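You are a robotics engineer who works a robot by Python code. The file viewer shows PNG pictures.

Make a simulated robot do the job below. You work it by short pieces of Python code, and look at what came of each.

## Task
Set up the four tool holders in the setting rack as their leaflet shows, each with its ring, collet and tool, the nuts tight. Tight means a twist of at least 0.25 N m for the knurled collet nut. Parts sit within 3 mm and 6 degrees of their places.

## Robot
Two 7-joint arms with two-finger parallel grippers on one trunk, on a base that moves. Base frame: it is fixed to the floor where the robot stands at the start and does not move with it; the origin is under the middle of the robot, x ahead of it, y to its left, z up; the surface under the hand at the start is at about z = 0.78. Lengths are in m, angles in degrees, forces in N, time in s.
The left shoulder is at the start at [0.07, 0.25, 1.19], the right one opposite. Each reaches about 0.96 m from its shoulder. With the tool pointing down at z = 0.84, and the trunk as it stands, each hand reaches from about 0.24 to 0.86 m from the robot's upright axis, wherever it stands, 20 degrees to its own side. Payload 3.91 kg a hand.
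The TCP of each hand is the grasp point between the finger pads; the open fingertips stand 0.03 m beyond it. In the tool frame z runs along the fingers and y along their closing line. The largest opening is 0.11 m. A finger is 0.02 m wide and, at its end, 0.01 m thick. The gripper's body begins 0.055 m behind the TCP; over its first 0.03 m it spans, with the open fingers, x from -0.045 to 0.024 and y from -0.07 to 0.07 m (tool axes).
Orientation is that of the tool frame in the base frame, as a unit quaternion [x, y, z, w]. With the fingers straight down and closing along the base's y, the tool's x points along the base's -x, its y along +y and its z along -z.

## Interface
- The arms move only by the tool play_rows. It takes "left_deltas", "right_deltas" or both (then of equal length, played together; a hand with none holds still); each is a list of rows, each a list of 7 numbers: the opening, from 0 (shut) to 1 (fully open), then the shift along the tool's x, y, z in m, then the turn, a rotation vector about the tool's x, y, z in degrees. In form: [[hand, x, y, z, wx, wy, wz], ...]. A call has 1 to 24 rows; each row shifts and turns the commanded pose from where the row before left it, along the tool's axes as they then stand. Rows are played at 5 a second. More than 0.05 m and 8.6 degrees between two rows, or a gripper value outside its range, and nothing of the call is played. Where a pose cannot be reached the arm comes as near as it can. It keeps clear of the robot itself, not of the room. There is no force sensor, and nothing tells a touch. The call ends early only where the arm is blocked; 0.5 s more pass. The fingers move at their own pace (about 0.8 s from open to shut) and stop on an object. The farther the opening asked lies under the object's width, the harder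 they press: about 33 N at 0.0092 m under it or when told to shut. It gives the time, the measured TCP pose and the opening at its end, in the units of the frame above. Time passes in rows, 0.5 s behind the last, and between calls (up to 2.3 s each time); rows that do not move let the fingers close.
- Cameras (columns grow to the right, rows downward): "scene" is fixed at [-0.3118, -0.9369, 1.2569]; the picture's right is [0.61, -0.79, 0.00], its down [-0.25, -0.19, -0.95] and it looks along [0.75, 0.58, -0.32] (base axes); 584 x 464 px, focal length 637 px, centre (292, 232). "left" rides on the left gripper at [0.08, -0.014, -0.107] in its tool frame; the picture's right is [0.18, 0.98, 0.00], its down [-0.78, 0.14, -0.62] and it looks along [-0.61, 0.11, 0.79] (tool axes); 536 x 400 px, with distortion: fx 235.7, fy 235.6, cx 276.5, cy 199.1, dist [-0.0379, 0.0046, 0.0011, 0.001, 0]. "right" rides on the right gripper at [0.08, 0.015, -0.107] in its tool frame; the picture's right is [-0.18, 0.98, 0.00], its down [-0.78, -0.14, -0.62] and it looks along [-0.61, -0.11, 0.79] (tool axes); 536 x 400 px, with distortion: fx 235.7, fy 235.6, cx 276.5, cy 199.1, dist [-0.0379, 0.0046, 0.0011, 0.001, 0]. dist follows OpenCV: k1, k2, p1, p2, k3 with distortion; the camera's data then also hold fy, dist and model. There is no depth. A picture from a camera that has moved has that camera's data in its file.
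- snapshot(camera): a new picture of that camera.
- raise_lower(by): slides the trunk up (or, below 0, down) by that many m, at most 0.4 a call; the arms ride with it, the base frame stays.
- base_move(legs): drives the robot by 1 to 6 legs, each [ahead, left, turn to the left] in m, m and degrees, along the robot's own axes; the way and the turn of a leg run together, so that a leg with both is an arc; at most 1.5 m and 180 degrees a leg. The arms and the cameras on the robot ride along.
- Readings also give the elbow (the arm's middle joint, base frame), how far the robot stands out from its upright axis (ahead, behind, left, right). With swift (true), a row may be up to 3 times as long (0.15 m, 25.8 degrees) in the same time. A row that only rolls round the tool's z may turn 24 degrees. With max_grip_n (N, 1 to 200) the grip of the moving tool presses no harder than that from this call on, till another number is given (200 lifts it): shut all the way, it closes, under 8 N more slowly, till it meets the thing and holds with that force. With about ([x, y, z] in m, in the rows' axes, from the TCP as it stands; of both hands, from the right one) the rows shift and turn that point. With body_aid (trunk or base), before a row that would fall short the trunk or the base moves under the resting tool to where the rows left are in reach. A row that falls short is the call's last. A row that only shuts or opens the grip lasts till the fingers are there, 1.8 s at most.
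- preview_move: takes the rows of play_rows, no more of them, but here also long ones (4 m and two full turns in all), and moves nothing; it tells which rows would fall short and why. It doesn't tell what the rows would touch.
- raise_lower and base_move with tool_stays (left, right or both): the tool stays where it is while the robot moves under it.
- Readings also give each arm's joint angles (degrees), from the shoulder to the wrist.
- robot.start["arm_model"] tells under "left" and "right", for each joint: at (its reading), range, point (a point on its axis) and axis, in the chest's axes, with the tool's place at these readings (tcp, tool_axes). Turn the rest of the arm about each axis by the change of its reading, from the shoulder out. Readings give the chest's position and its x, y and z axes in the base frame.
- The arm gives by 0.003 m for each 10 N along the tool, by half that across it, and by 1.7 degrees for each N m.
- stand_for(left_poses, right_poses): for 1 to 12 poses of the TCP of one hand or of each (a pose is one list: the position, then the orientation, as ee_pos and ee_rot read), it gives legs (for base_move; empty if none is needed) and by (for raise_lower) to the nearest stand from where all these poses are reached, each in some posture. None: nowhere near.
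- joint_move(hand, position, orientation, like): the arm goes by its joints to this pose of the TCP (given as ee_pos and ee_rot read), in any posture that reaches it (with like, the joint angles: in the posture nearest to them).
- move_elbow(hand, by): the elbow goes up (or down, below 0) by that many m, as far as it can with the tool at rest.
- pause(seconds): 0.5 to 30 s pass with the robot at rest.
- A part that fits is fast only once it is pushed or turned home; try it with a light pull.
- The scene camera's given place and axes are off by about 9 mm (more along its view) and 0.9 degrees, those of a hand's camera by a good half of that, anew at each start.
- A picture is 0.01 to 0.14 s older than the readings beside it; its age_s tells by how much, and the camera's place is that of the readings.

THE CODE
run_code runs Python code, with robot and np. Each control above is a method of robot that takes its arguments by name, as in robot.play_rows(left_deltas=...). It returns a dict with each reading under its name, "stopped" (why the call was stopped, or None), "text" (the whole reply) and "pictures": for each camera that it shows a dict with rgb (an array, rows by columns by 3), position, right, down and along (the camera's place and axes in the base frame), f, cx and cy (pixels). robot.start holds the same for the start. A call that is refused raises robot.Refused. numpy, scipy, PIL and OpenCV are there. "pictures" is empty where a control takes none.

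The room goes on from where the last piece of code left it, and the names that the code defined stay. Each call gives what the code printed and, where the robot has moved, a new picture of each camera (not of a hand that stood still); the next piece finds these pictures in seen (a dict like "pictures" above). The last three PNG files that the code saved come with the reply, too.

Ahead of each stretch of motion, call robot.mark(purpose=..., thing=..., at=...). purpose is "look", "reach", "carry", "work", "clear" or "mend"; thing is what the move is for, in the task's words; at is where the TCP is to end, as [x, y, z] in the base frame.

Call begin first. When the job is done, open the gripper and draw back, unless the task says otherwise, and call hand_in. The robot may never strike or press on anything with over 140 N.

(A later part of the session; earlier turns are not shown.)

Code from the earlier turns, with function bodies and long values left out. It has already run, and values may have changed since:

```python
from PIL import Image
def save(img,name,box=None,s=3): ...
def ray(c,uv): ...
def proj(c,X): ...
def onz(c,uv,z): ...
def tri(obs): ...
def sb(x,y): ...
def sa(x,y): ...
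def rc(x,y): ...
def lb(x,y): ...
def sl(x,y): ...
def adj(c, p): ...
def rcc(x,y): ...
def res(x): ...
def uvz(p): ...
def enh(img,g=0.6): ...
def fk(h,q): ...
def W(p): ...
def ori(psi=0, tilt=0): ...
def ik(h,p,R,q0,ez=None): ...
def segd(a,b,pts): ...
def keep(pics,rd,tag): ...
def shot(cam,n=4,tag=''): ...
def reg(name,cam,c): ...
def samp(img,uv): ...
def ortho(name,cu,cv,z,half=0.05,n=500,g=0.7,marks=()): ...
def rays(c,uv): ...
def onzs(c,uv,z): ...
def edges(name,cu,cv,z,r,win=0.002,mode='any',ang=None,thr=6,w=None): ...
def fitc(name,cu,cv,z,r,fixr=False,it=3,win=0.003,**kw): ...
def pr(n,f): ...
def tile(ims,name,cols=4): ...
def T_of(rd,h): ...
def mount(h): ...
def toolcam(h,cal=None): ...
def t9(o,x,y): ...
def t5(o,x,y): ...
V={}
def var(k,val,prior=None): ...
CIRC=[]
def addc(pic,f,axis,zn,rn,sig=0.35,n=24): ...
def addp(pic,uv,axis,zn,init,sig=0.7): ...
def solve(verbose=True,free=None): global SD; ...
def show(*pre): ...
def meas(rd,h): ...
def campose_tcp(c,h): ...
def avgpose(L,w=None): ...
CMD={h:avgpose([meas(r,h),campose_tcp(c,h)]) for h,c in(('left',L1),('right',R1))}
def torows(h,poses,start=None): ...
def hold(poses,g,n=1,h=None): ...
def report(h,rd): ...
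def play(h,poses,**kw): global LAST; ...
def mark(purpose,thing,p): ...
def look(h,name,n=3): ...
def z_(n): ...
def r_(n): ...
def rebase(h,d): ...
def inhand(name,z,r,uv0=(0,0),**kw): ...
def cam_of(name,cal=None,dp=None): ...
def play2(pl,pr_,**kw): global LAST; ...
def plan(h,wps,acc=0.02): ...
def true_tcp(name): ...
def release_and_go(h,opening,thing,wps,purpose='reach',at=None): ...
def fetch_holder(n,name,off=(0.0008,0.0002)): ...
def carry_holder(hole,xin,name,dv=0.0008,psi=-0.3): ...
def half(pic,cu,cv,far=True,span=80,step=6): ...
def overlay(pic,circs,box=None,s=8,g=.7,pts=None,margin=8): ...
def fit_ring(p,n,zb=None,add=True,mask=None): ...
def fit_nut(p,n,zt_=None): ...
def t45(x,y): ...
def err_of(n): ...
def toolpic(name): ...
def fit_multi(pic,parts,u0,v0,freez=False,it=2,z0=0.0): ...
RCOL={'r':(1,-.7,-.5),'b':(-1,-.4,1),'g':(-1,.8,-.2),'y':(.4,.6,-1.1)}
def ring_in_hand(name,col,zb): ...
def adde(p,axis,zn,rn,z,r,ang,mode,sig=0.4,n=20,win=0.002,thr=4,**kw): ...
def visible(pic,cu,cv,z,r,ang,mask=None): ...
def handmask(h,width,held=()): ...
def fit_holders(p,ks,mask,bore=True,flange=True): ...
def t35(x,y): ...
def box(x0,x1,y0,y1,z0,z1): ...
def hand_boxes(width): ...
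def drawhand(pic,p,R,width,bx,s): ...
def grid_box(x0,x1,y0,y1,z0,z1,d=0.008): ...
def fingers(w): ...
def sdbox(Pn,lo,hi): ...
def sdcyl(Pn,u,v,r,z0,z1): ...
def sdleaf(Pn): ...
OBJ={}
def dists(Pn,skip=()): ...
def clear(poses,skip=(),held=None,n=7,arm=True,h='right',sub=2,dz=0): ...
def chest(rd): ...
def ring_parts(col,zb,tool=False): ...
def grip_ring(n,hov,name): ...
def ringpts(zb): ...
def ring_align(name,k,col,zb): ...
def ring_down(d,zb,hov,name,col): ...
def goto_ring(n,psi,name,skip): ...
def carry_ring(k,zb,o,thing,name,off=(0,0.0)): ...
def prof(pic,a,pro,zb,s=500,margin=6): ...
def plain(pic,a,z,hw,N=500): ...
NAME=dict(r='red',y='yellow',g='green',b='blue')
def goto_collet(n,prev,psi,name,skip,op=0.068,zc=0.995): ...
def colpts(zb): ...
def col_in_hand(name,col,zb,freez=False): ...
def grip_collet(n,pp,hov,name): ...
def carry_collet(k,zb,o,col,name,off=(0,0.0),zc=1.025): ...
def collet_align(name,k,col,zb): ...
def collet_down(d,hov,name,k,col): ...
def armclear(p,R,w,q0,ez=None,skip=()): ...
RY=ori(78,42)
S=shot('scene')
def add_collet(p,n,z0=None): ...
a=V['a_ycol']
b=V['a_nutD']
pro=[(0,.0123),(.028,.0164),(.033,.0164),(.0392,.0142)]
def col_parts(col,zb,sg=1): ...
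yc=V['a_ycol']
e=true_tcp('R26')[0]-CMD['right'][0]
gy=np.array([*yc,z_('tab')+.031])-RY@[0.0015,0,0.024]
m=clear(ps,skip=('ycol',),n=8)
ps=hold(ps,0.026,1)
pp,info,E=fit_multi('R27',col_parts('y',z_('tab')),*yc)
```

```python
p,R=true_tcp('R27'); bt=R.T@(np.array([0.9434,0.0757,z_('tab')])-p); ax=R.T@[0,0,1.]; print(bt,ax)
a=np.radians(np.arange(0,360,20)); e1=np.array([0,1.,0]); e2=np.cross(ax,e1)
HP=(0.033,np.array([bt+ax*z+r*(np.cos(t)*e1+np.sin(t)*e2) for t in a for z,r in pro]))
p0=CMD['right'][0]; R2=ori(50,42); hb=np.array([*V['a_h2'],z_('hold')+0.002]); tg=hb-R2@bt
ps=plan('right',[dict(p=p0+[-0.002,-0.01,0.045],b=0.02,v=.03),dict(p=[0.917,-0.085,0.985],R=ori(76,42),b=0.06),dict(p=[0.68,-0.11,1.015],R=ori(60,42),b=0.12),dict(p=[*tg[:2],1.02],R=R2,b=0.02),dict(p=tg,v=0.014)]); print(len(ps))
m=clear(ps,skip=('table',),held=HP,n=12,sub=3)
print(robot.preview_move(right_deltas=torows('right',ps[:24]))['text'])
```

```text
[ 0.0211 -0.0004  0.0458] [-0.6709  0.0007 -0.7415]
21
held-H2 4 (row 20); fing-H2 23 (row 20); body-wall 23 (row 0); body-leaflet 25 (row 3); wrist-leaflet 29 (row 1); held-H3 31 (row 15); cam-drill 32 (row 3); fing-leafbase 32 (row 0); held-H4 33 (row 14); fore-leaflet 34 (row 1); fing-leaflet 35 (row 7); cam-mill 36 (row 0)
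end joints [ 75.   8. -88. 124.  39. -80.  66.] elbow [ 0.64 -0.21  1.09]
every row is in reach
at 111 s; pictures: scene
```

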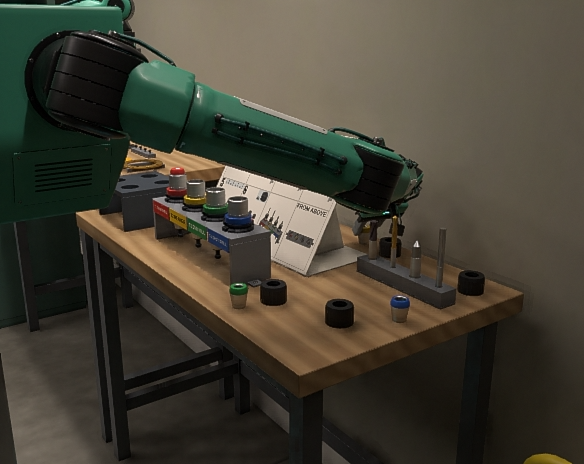

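```python
mark('carry','yellow collet',tg-[0,0,0.022])
play('right',ps); c=look('right','R28')
S=shot('scene'); reg('S9','scene',S); save(enh(S['rgb'],.7),'c.png',(140,120,280,250),7)
p,R=true_tcp('R28'); b=p+R@bt; print('collet bottom by the readings',b,V['a_h2'])
Image.fromarray(overlay('R28',[(*b[:2],b[2]+z,r) for z,r in pro]+[(*V['a_h2'],z_('hold'),.0169),(*V['a_h2'],z_('flB'),r_('flB'))],s=900,margin=15)).save('a.png')
```

```text
right t 115.2 at [0.5889 0.2339 0.9908] err mm [ 0.8  1.  -0.4] deg [ 0.23 -0.11  0.06] width 0.0319 q [77.5, 8.5, -90.4, 124.9, 39.5, -78.2, 68.6] elbow [ 0.65 -0.21  1.1 ] 
R28 camera-derived TCP minus command, mm [ 0.3 -0.1  0.5] [ 0.25 -0.06 -0.01]
collet bottom by the readings [0.5987 0.2448 0.9432] [0.598  0.2441]
at 115 s; pictures: scene, right, c.png, a.png
```

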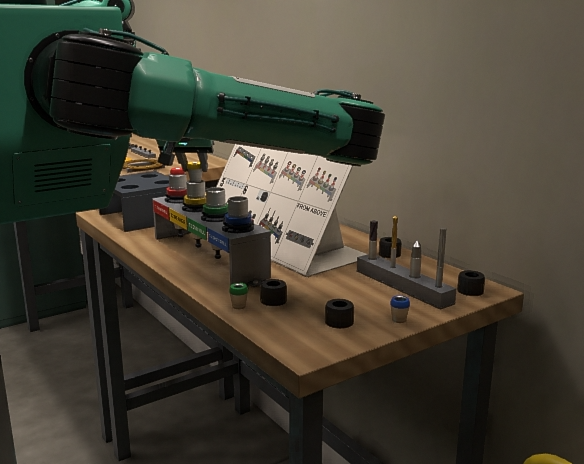

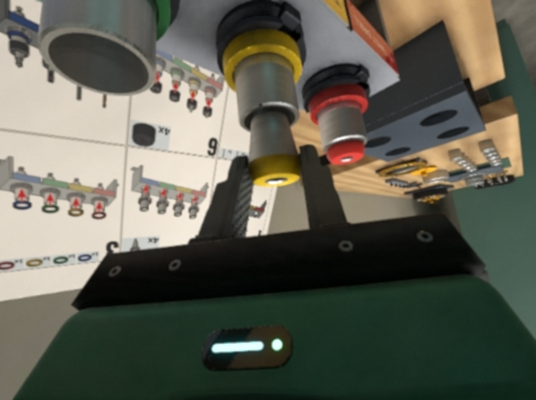

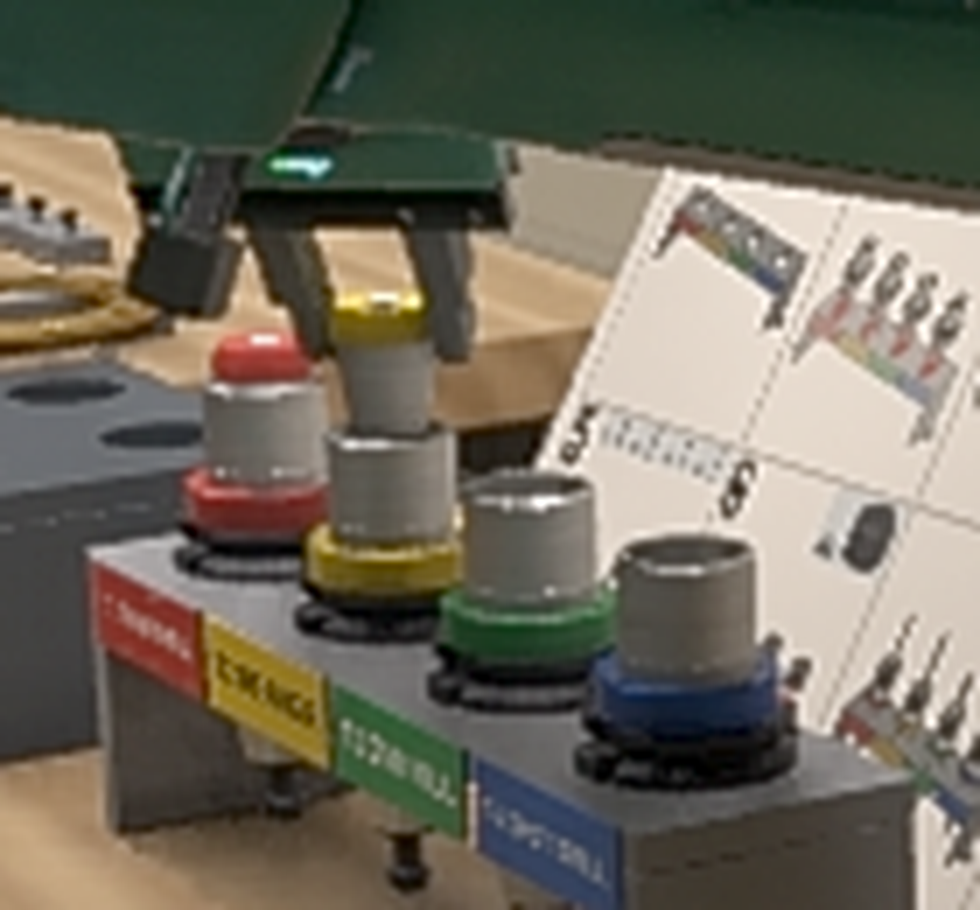

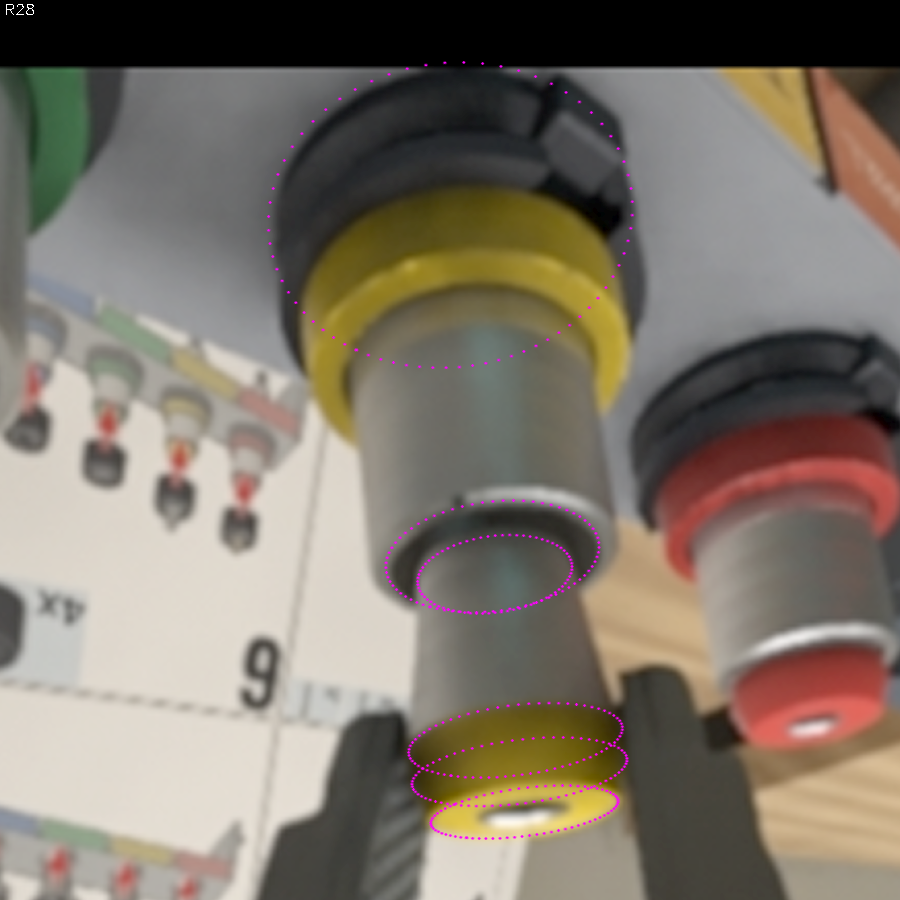

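```python
fit_holders('R28',[3],handmask('right',.033),flange=False); solve(free=['dp_R28'],verbose=False); err_of('R28'); print(z_('hold'))
p,R=true_tcp('R28'); b=p+R@bt; d=V['a_h2']-b[:2]; print(d*1000)
p0=CMD['right'][0]; t=p0[:2]+d*0.7; ez=p[2]-p0[2]
ps=plan('right',[dict(p=[*t,z_('hold')+0.0304-ez],v=0.007)])
play('right',ps); c=look('right','R29a'); save(enh(c['rgb'],.6),'a.png',(190,50,370,210),4)
mark('clear','yellow collet',[*t,1.0]); play('right',hold([],0.05,1,'right'))
c=look('right','R29'); save(enh(c['rgb'],.6),'b.png',(190,50,400,210),4)
S=shot('scene'); save(enh(S['rgb'],.7),'c.png',(140,140,280,250),7)
OBJ['C2']=(*V['a_h2'],.0165,.93,.952)
```

```text
R28 true [0.5879 0.2323 0.9905] err [-0.2 -0.7 -0.7] [ 0.2  -0.06 -0.01]
0.9410592827115724
[0.1418 0.4981]
right t 116.0 at [0.5897 0.2339 0.9714] err mm [ 1.5  0.7 -0.7] deg [ 0.17 -0.02  0.07] width 0.0319 q [75.7, 8.7, -92.2, 124.2, 37.0, -77.2, 68.6] elbow [ 0.64 -0.21  1.09] 
R29a camera-derived TCP minus command, mm [ 0.9  0.9 -0.5] [ 0.17  0.05 -0.03]
right t 116.8 at [0.5881 0.2349 0.972 ] err mm [-0.1  1.6 -0.1] deg [0.09 0.1  0.05] width 0.0501 q [75.7, 8.5, -92.1, 124.1, 37.1, -77.3, 68.6] elbow [ 0.64 -0.21  1.09] 
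R29 camera-derived TCP minus command, mm [-0.2  0.3 -0.9] [0.09 0.16 0.01]
at 117 s; pictures: scene, right, a.png, b.png, c.png
```

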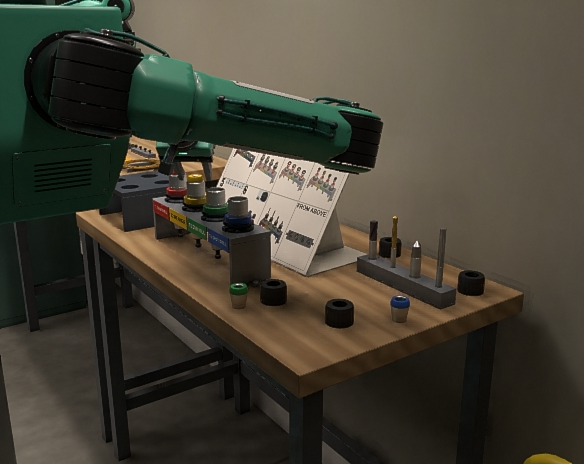

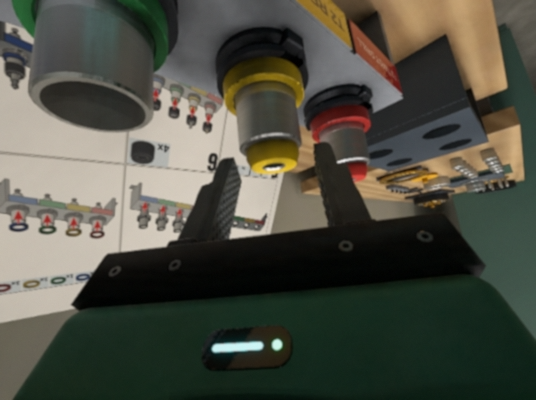

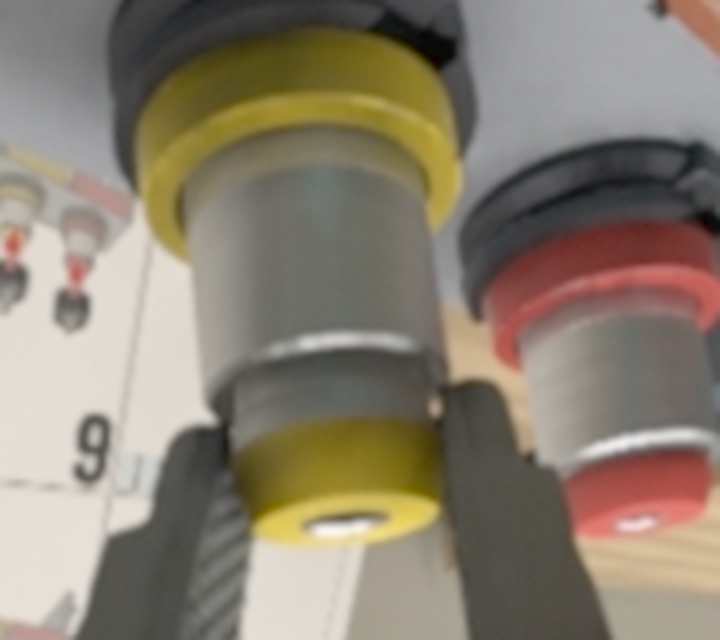

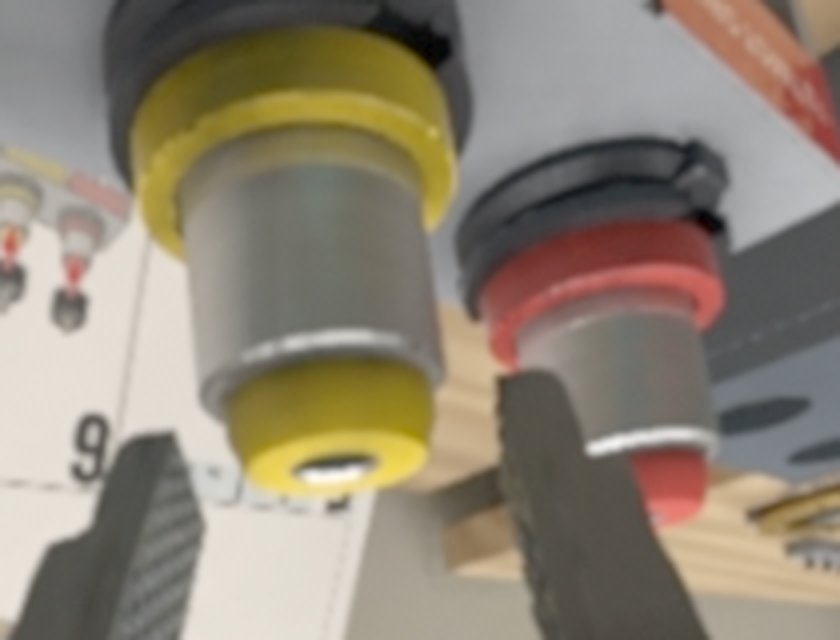

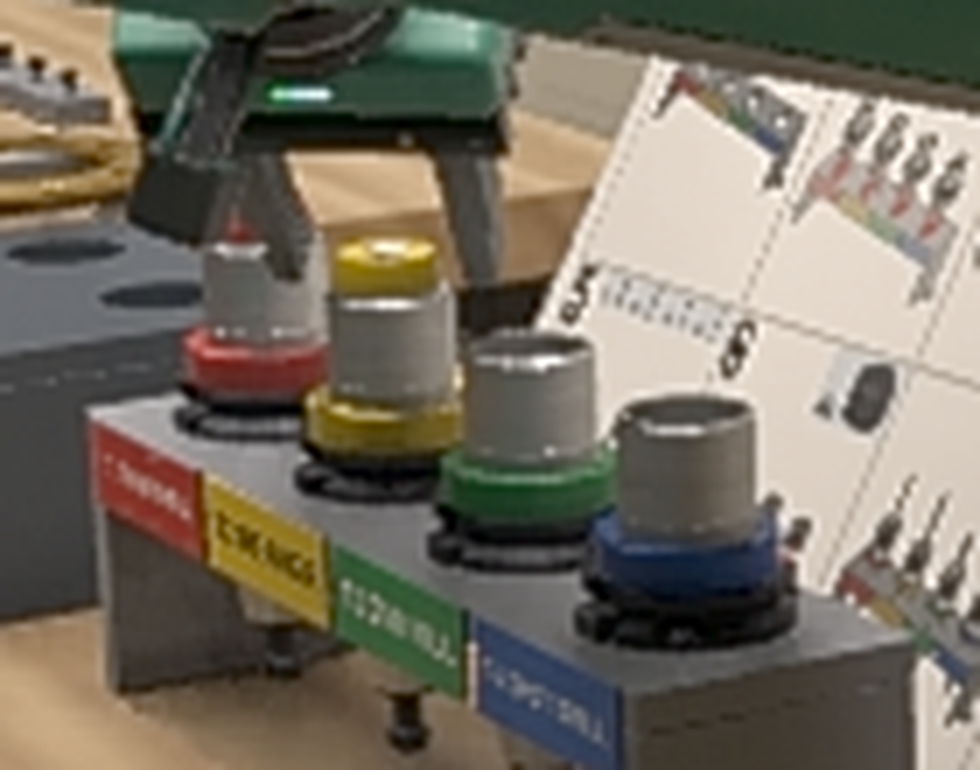

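```python
for n in('nutA','nutB','nutC','nutD'): OBJ[n]=(*V['a_'+n],.025,.779,.813)
for n in('gcol','bcol'): OBJ[n]=(*V['a_'+n],.0165,.779,.82)
for k in range(1,5): OBJ['H%d'%k]=(*V['a_h%d'%k],.02,.877,.941); OBJ['F%d'%k]=(*V['a_h%d'%k],.032,.877,.905)
def goto_collet(n,psi,name,skip,zc=1.005,first=None):
    p0=CMD['right'][0]; g=np.array([*V['a_'+n],0.837])
    ps=plan('right',[dict(p=[*p0[:2],zc] if first is None else first,b=0.025),dict(p=[*g[:2],zc],R=ori(psi),b=0.08),dict(p=g+[0,0,.035],v=.03,g=0.05)]); print(len(ps))
    m=clear(ps,skip=skip); m2=clear([(g,ori(psi),.05/.11)],skip=(n,'table'),sub=1,n=4)
    pv=robot.preview_move(right_deltas=torows('right',ps))['text']; print(pv)
    assert m>0.006 and m2>0.008 and 'every row' in pv
    mark('reach',NAME[n[0]]+' collet',g)
    play('right',ps); c=look('right',name)
    pp,info,E=fit_multi(name,col_parts(n[0],z_('tab')),*V['a_'+n]); print('collet at',pp,info,'expected',V['a_'+n])
    Image.fromarray(overlay(name,[(*pp[:2],z_('tab')+z,r) for z,r in pro],s=600,margin=20,pts=E)).save('a.png')
    return pp
p0,R=CMD['right']
pp=goto_collet('gcol',25,'R30',('H2',),first=p0+[-0.012,-0.014,0.036])
```

```text
13
fing-C2 8 (row 0); fing-gcol 24 (row 12); fing-H4 33 (row 4); fing-nutA 34 (row 12); fing-H3 35 (row 3); fing-F2 45 (row 0); fing-C1 49 (row 0)
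end joints [ 67.  45. -94. 139.  65. -89.  70.] elbow [ 0.53 -0.44  1.08]
fing-nutA 19 (row 0); body-rack 42 (row 0); fing-rack 53 (row 0); body-F4 72 (row 0)
end joints [  69.   45. -102.  136.   60.  -83.   70.] elbow [ 0.54 -0.43  1.08]
every row is in reach
right t 119.7 at [ 0.5179 -0.0685  0.8692] err mm [-1.1 -1.2 -2.8] deg [0.07 0.15 0.12] width 0.0501 q [66.2, 45.6, -93.1, 139.5, 63.9, -89.7, 69.6] elbow [ 0.53 -0.44  1.07] 
R30 camera-derived TCP minus command, mm [-0.2 -1.7 -2.8] [0.04 0.28 0.05]
collet at [ 0.5181 -0.0683  0.    ] [(25, -0.14), (21, -0.19)] expected [ 0.519  -0.0673]
at 120 s; pictures: scene, right, a.png
```

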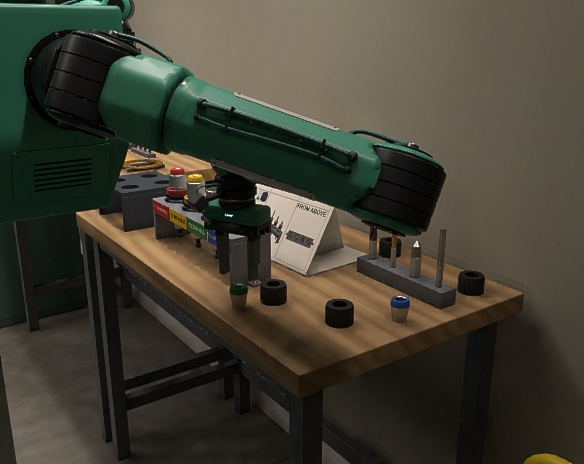

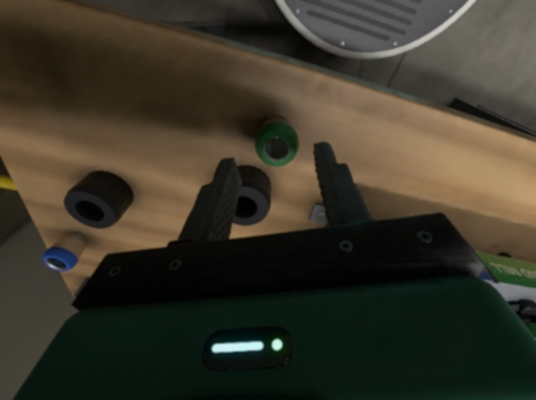

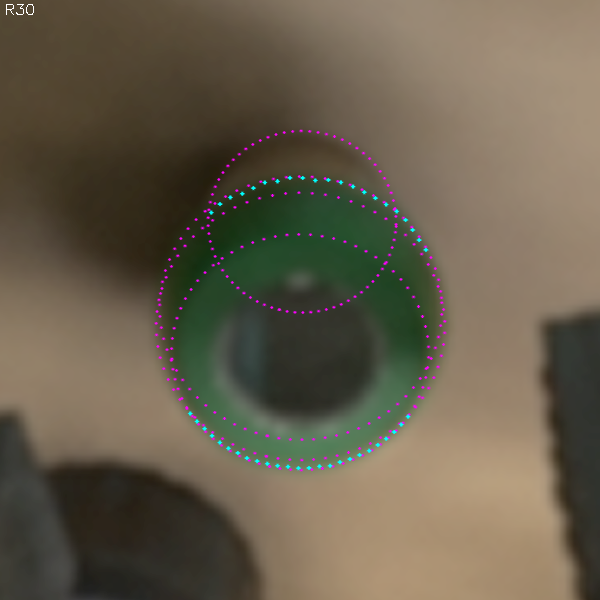

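```python
def carry_collet(k,zb,o,col,name,off=(0,0.0),zc=1.028,psi=None):
    p0,R=CMD['right']; R=R if psi is None else ori(psi); t=V['a_h%d'%k]-(R@[o[0],o[1],0])[:2]+off
    ps=plan('right',[dict(p=[p0[0],p0[1],zc],b=0.06),dict(p=[*t,zc],R=R,b=0.018),dict(p=[*t,z_('hold')+zb-0.003],v=0.012)]); print(len(ps))
    m=clear(ps[:-2],skip=('table',),held=colpts(zb))
    pv=robot.preview_move(right_deltas=torows('right',ps))['text']; print(pv)
    assert m>0.005 and 'every row' in pv
    mark('carry',NAME[col]+' collet',[*t,0.972]); play('right',ps); look('right',name)
zb,o=grip_collet('gcol',pp,'R30','R31')
carry_collet(3,zb,o,'g','R32',off=(-0.0003,0.0003),psi=35)
d=collet_align('R32',3,'g',zb)
```

```text
right t 121.1 at [ 0.5196 -0.0657  0.8377] err mm [ 0.8  1.2 -1. ] deg [0.07 0.15 0.01] width 0.0326 q [62.8, 45.2, -95.4, 137.0, 58.9, -87.5, 68.7] elbow [ 0.52 -0.44  1.05] 
R31 camera-derived TCP minus command, mm [ 0.7 -0.  -1.6] [0.13 0.2  0.06]
R31 collet in hand [ 0.48 -0.38  0.  ] [(25, -0.1), (23, -0.12)]
zb 0.05712002620527201
13
held-H3 19 (row 10); fing-nutA 21 (row 0); held-nutA 26 (row 0); held-H4 30 (row 7); fing-H3 46 (row 10); body-rack 47 (row 0); held-F3 55 (row 10)
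end joints [ 85.   9. -83. 111.  87. -98.  67.] elbow [ 0.65 -0.21  1.16]
every row is in reach
right t 124.1 at [0.5977 0.156  0.9932] err mm [ 0.3  1.3 -2. ] deg [ 0.05  0.15 -0.31] width 0.0326 q [82.8, 8.9, -84.4, 111.8, 85.0, -96.6, 67.7] elbow [ 0.66 -0.21  1.14] 
R32 camera-derived TCP minus command, mm [ 0.8  2.1 -1.2] [ 0.14  0.16 -0.25]
median residuals {'R32': 1.1}
R32 true [0.5976 0.1565 0.9918] err [ 0.2  1.8 -3.4] [ 0.07  0.23 -0.21]
R32 collet in hand [ 0.48 -0.14  0.  ] [(25, -0.2), (25, -0.19)]
collet bottom [0.5971 0.1561 0.9347] correction [ 0.488  -2.3634]
at 124 s; pictures: scene, right, b.png, a.png
```

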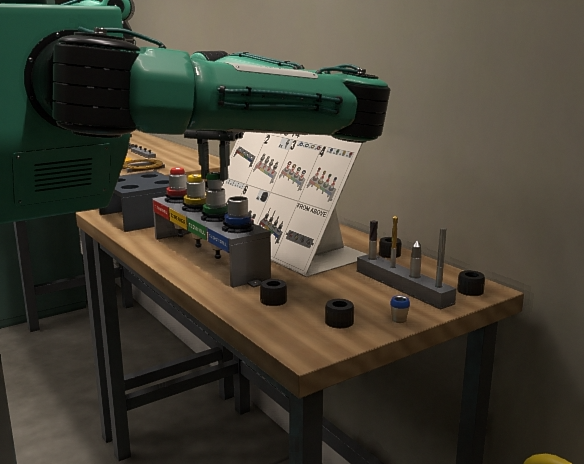

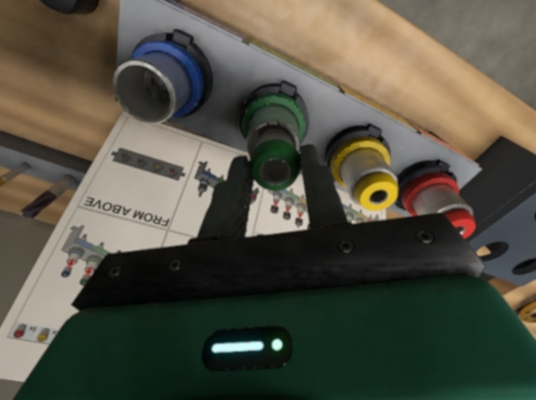

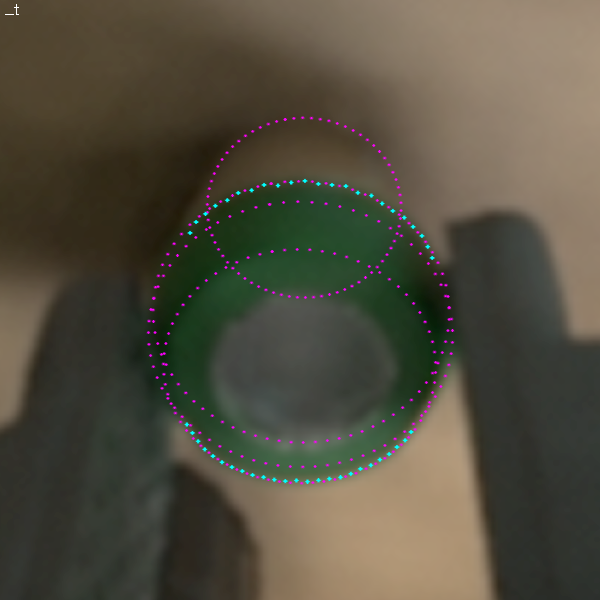

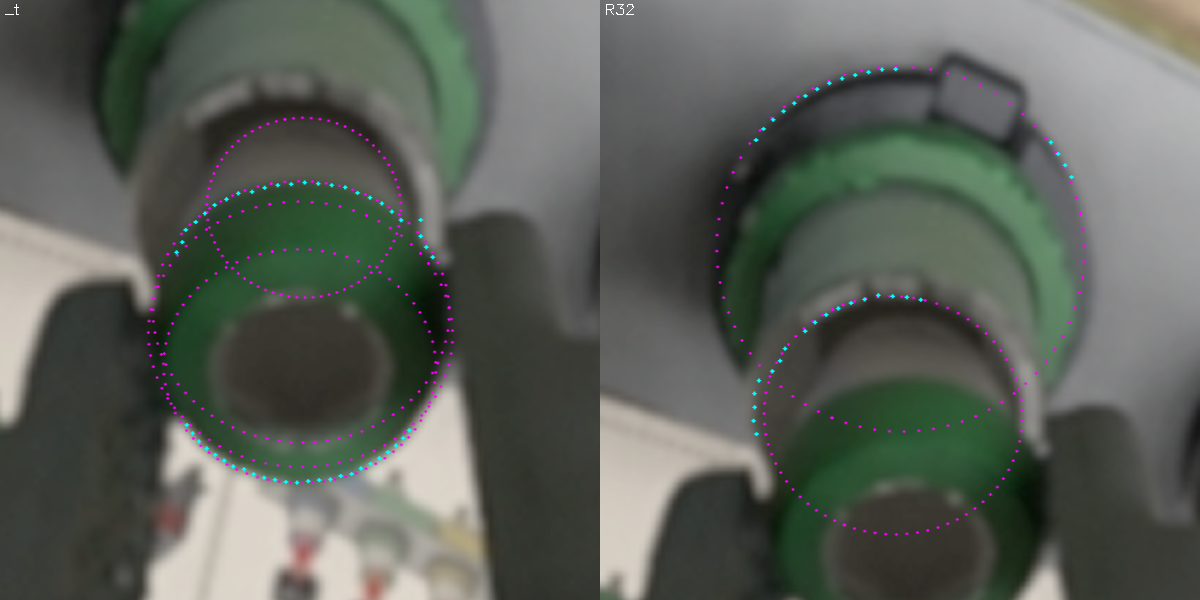

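```python
collet_down(d*0.9,'R32','R33',3,'g')
pp,info,E=fit_multi('R33',col_parts('g',z_('hold')-0.0285),*V['a_h3'],freez=True); print(pp,info)
assert abs(pp[2])<0.003
pp=goto_collet('bcol',35,'R34',('H3',))
```

```text
3
right t 125.0 at [0.598  0.1546 0.9739] err mm [ 0.1  2.1 -1.7] deg [-0.05  0.1  -0.31] width 0.0326 q [81.4, 9.5, -85.8, 111.9, 83.0, -95.5, 67.3] elbow [ 0.65 -0.21  1.13] 
R33a camera-derived TCP minus command, mm [ 0.2  0.  -1.3] [ 0.04  0.23 -0.28]
right t 125.6 at [0.5988 0.1532 0.976 ] err mm [0.9 0.6 0.4] deg [-0.1   0.21  0.28] width 0.0501 q [81.4, 9.5, -85.8, 111.9, 83.1, -95.6, 66.8] elbow [ 0.65 -0.21  1.13] 
R33 camera-derived TCP minus command, mm [ 0.5  0.3 -0.8] [-0.06  0.24  0.28]
[0.5986 0.1535 0.0011] [(25, -0.01), (20, -0.01)]
16
fing-C3 7 (row 0); fing-bcol 24 (row 15); fing-H4 34 (row 3); fing-H2 41 (row 0); fing-C2 43 (row 0); fing-F3 48 (row 0); fing-nutB 52 (row 15)
end joints [ 70.  64. -85. 107.  78. -80.  10.] elbow [ 0.44 -0.52  1.13]
fing-nutB 43 (row 0); body-reamer 55 (row 0); fing-block 64 (row 0); body-spot 79 (row 0)
end joints [ 72.  63. -93. 105.  77. -75.  10.] elbow [ 0.45 -0.51  1.13]
every row is in reach
right t 129.2 at [ 0.7181 -0.2746  0.8698] err mm [ 1.7  0.4 -2.2] deg [0.   0.26 0.28] width 0.0501 q [69.6, 63.8, -84.6, 107.7, 77.5, -80.4, 9.5] elbow [ 0.44 -0.52  1.13] 
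R34 camera-derived TCP minus command, mm [ 2.3 -1.9 -2.7] [0.05 0.15 0.25]
collet at [ 0.717  -0.2758  0.    ] [(25, -0.04), (25, -0.04)] expected [ 0.7164 -0.2749]
at 129 s; pictures: scene, right, b.png, c.png, a.png
```

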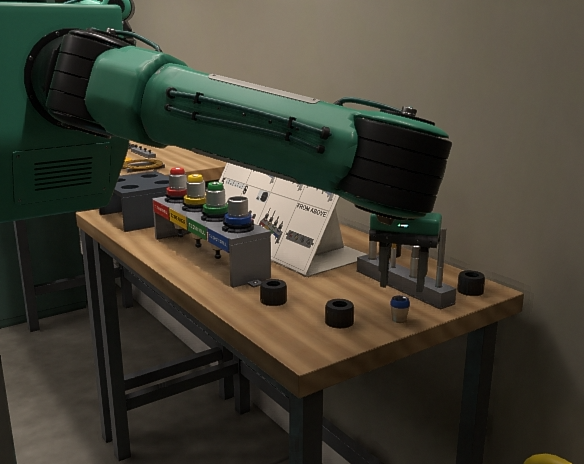

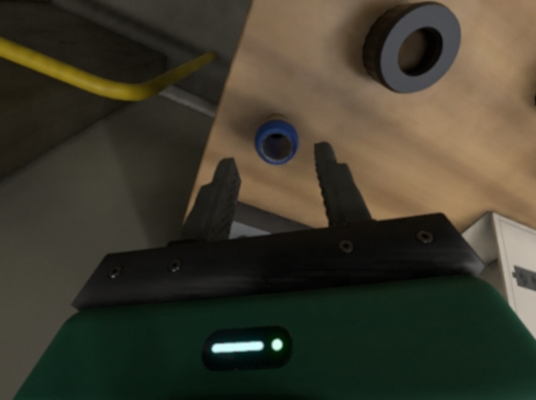

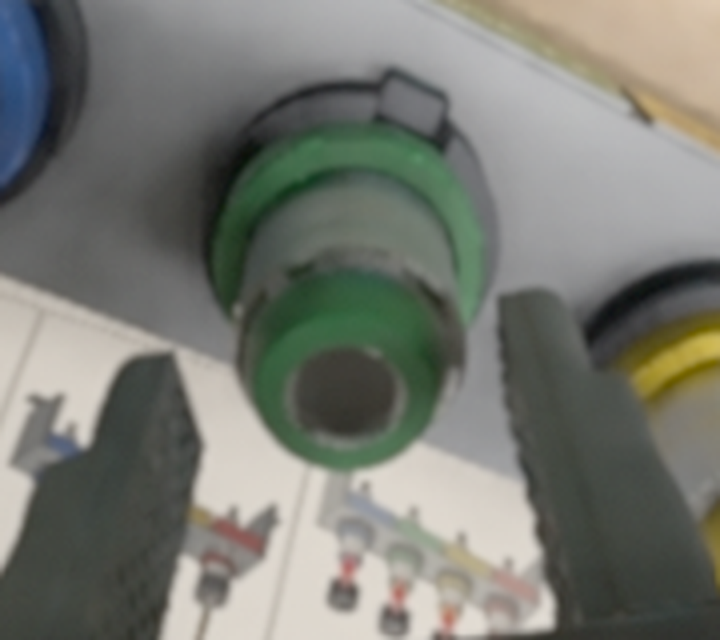

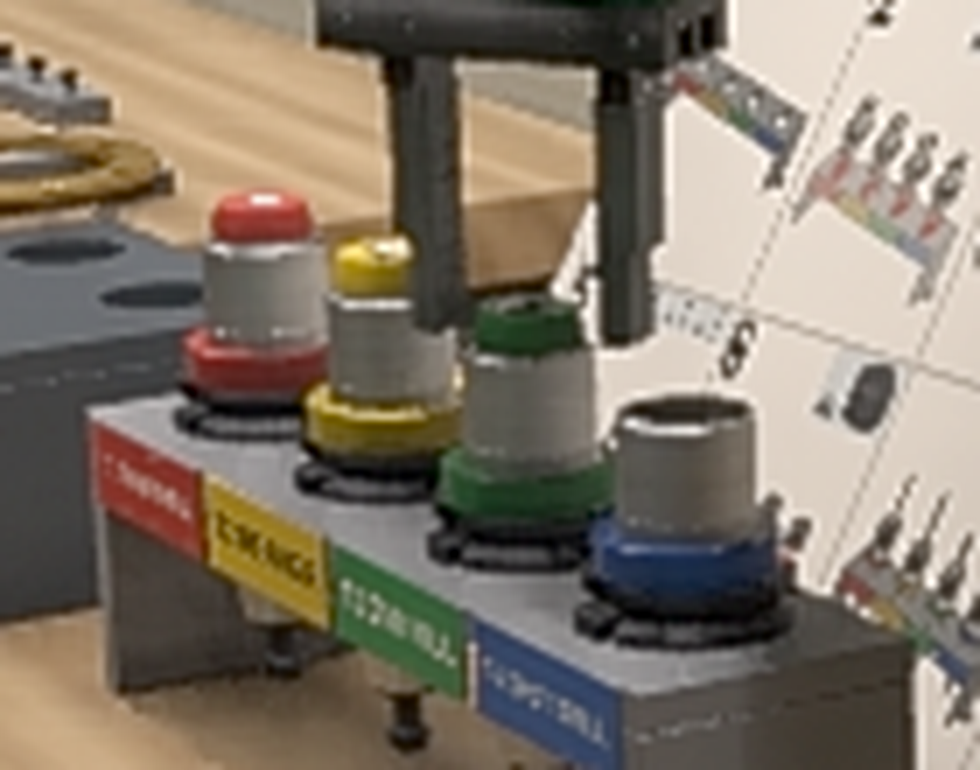

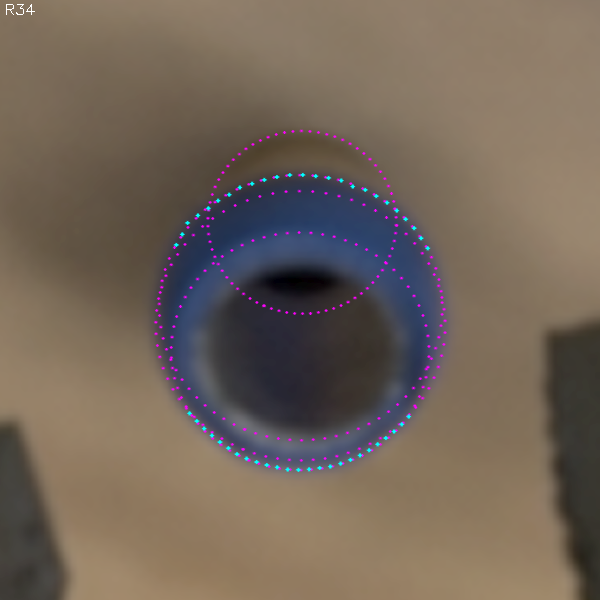

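```python
zb,o=grip_collet('bcol',pp,'R34','R35')
carry_collet(4,zb,o,'b','R36',off=(-0.0006,-0.0003))
d=collet_align('R36',4,'b',zb)
```

```text
right t 130.9 at [ 0.7159 -0.2744  0.8364] err mm [ 0.9  0.6 -2.1] deg [ 0.    0.   -0.19] width 0.0321 q [66.5, 63.0, -85.5, 106.2, 75.0, -77.3, 10.0] elbow [ 0.45 -0.52  1.12] 
R35 camera-derived TCP minus command, mm [ 1.   0.2 -1.9] [-0.03  0.16 -0.35]
R35 collet in hand [-0.38 -0.22  0.  ] [(25, -0.19), (25, -0.15)]
zb 0.05621854151752115
16
held-H4 19 (row 13); fing-H4 45 (row 13); fing-nutB 50 (row 0); held-F4 55 (row 13); body-reamer 57 (row 0); fing-C3 58 (row 13); held-H3 61 (row 13)
end joints [ 84.  22. -82. 122.  88. -98.  64.] elbow [ 0.63 -0.3   1.16]
every row is in reach
right t 134.7 at [0.5956 0.0644 0.9941] err mm [-1.   0.9 -0.2] deg [-0.1  -0.05 -0.19] width 0.0321 q [83.2, 22.9, -84.0, 122.6, 86.4, -96.1, 64.7] elbow [ 0.63 -0.3   1.15] 
R36 camera-derived TCP minus command, mm [-0.2  0.1  0. ] [-0.01  0.16 -0.28]
median residuals {'R36': 0.19}
R36 true [0.5955 0.0646 0.9941] err [-1.2  1.  -0.2] [-0.02  0.09 -0.22]
R36 collet in hand [-0.36 -0.33  0.  ] [(25, -0.19), (24, -0.22)]
collet bottom [0.5959 0.0645 0.9379] correction [ 1.8022 -0.5954]
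at 135 s; pictures: scene, right, b.png, a.png
```

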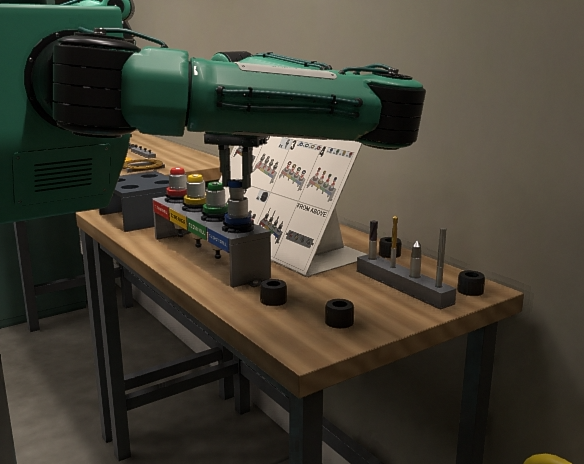

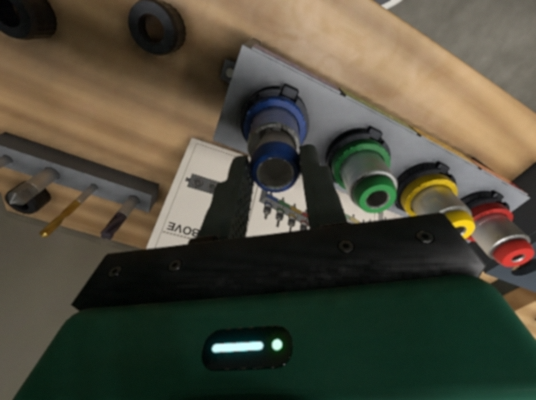

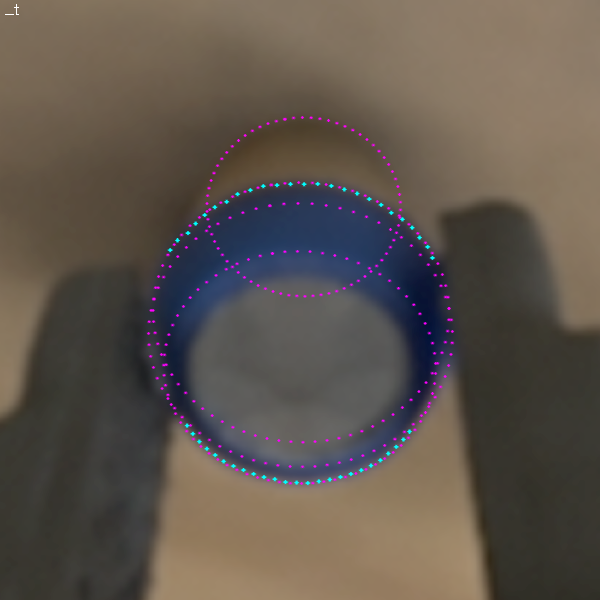

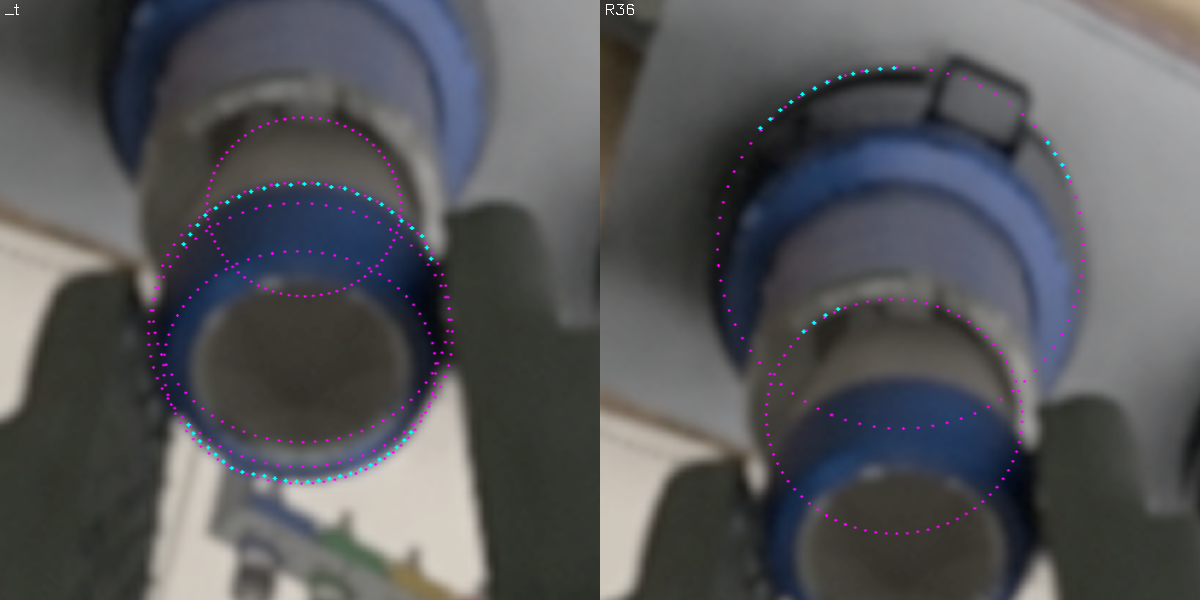

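```python
collet_down(d*0.85,'R36','R37',4,'b')
pp,info,E=fit_multi('R37',col_parts('b',z_('hold')-0.0285),*V['a_h4'],freez=True); print(pp,info)
S=shot('scene',8); reg('S10','scene',S)
Image.fromarray(np.hstack([overlay('S10',[],box=(405,258,55),s=900,g=.6),overlay('R9',[],box=(440,90,100),s=900,g=.6)])).save('a.png')
```

```text
4
right t 136.0 at [0.5983 0.0628 0.9715] err mm [ 0.1 -0.3 -0.9] deg [ 0.    0.   -0.19] width 0.0321 q [81.2, 23.2, -85.9, 122.2, 83.5, -94.8, 63.9] elbow [ 0.63 -0.31  1.14] 
R37a camera-derived TCP minus command, mm [0.6 0.1 0.2] [-0.    0.17 -0.16]
right t 136.7 at [0.5986 0.0648 0.9708] err mm [ 0.4  1.7 -1.6] deg [-0.15  0.05 -0.19] width 0.05 q [81.2, 23.1, -85.9, 122.0, 83.4, -94.8, 63.8] elbow [ 0.63 -0.31  1.14] 
R37 camera-derived TCP minus command, mm [ 1.1 -0.4 -0.4] [-0.13  0.17 -0.23]
[ 0.5986  0.0636 -0.0001] [(25, 0.0), (23, -0.01)]
at 137 s; pictures: scene, right, b.png, c.png, a.png
```

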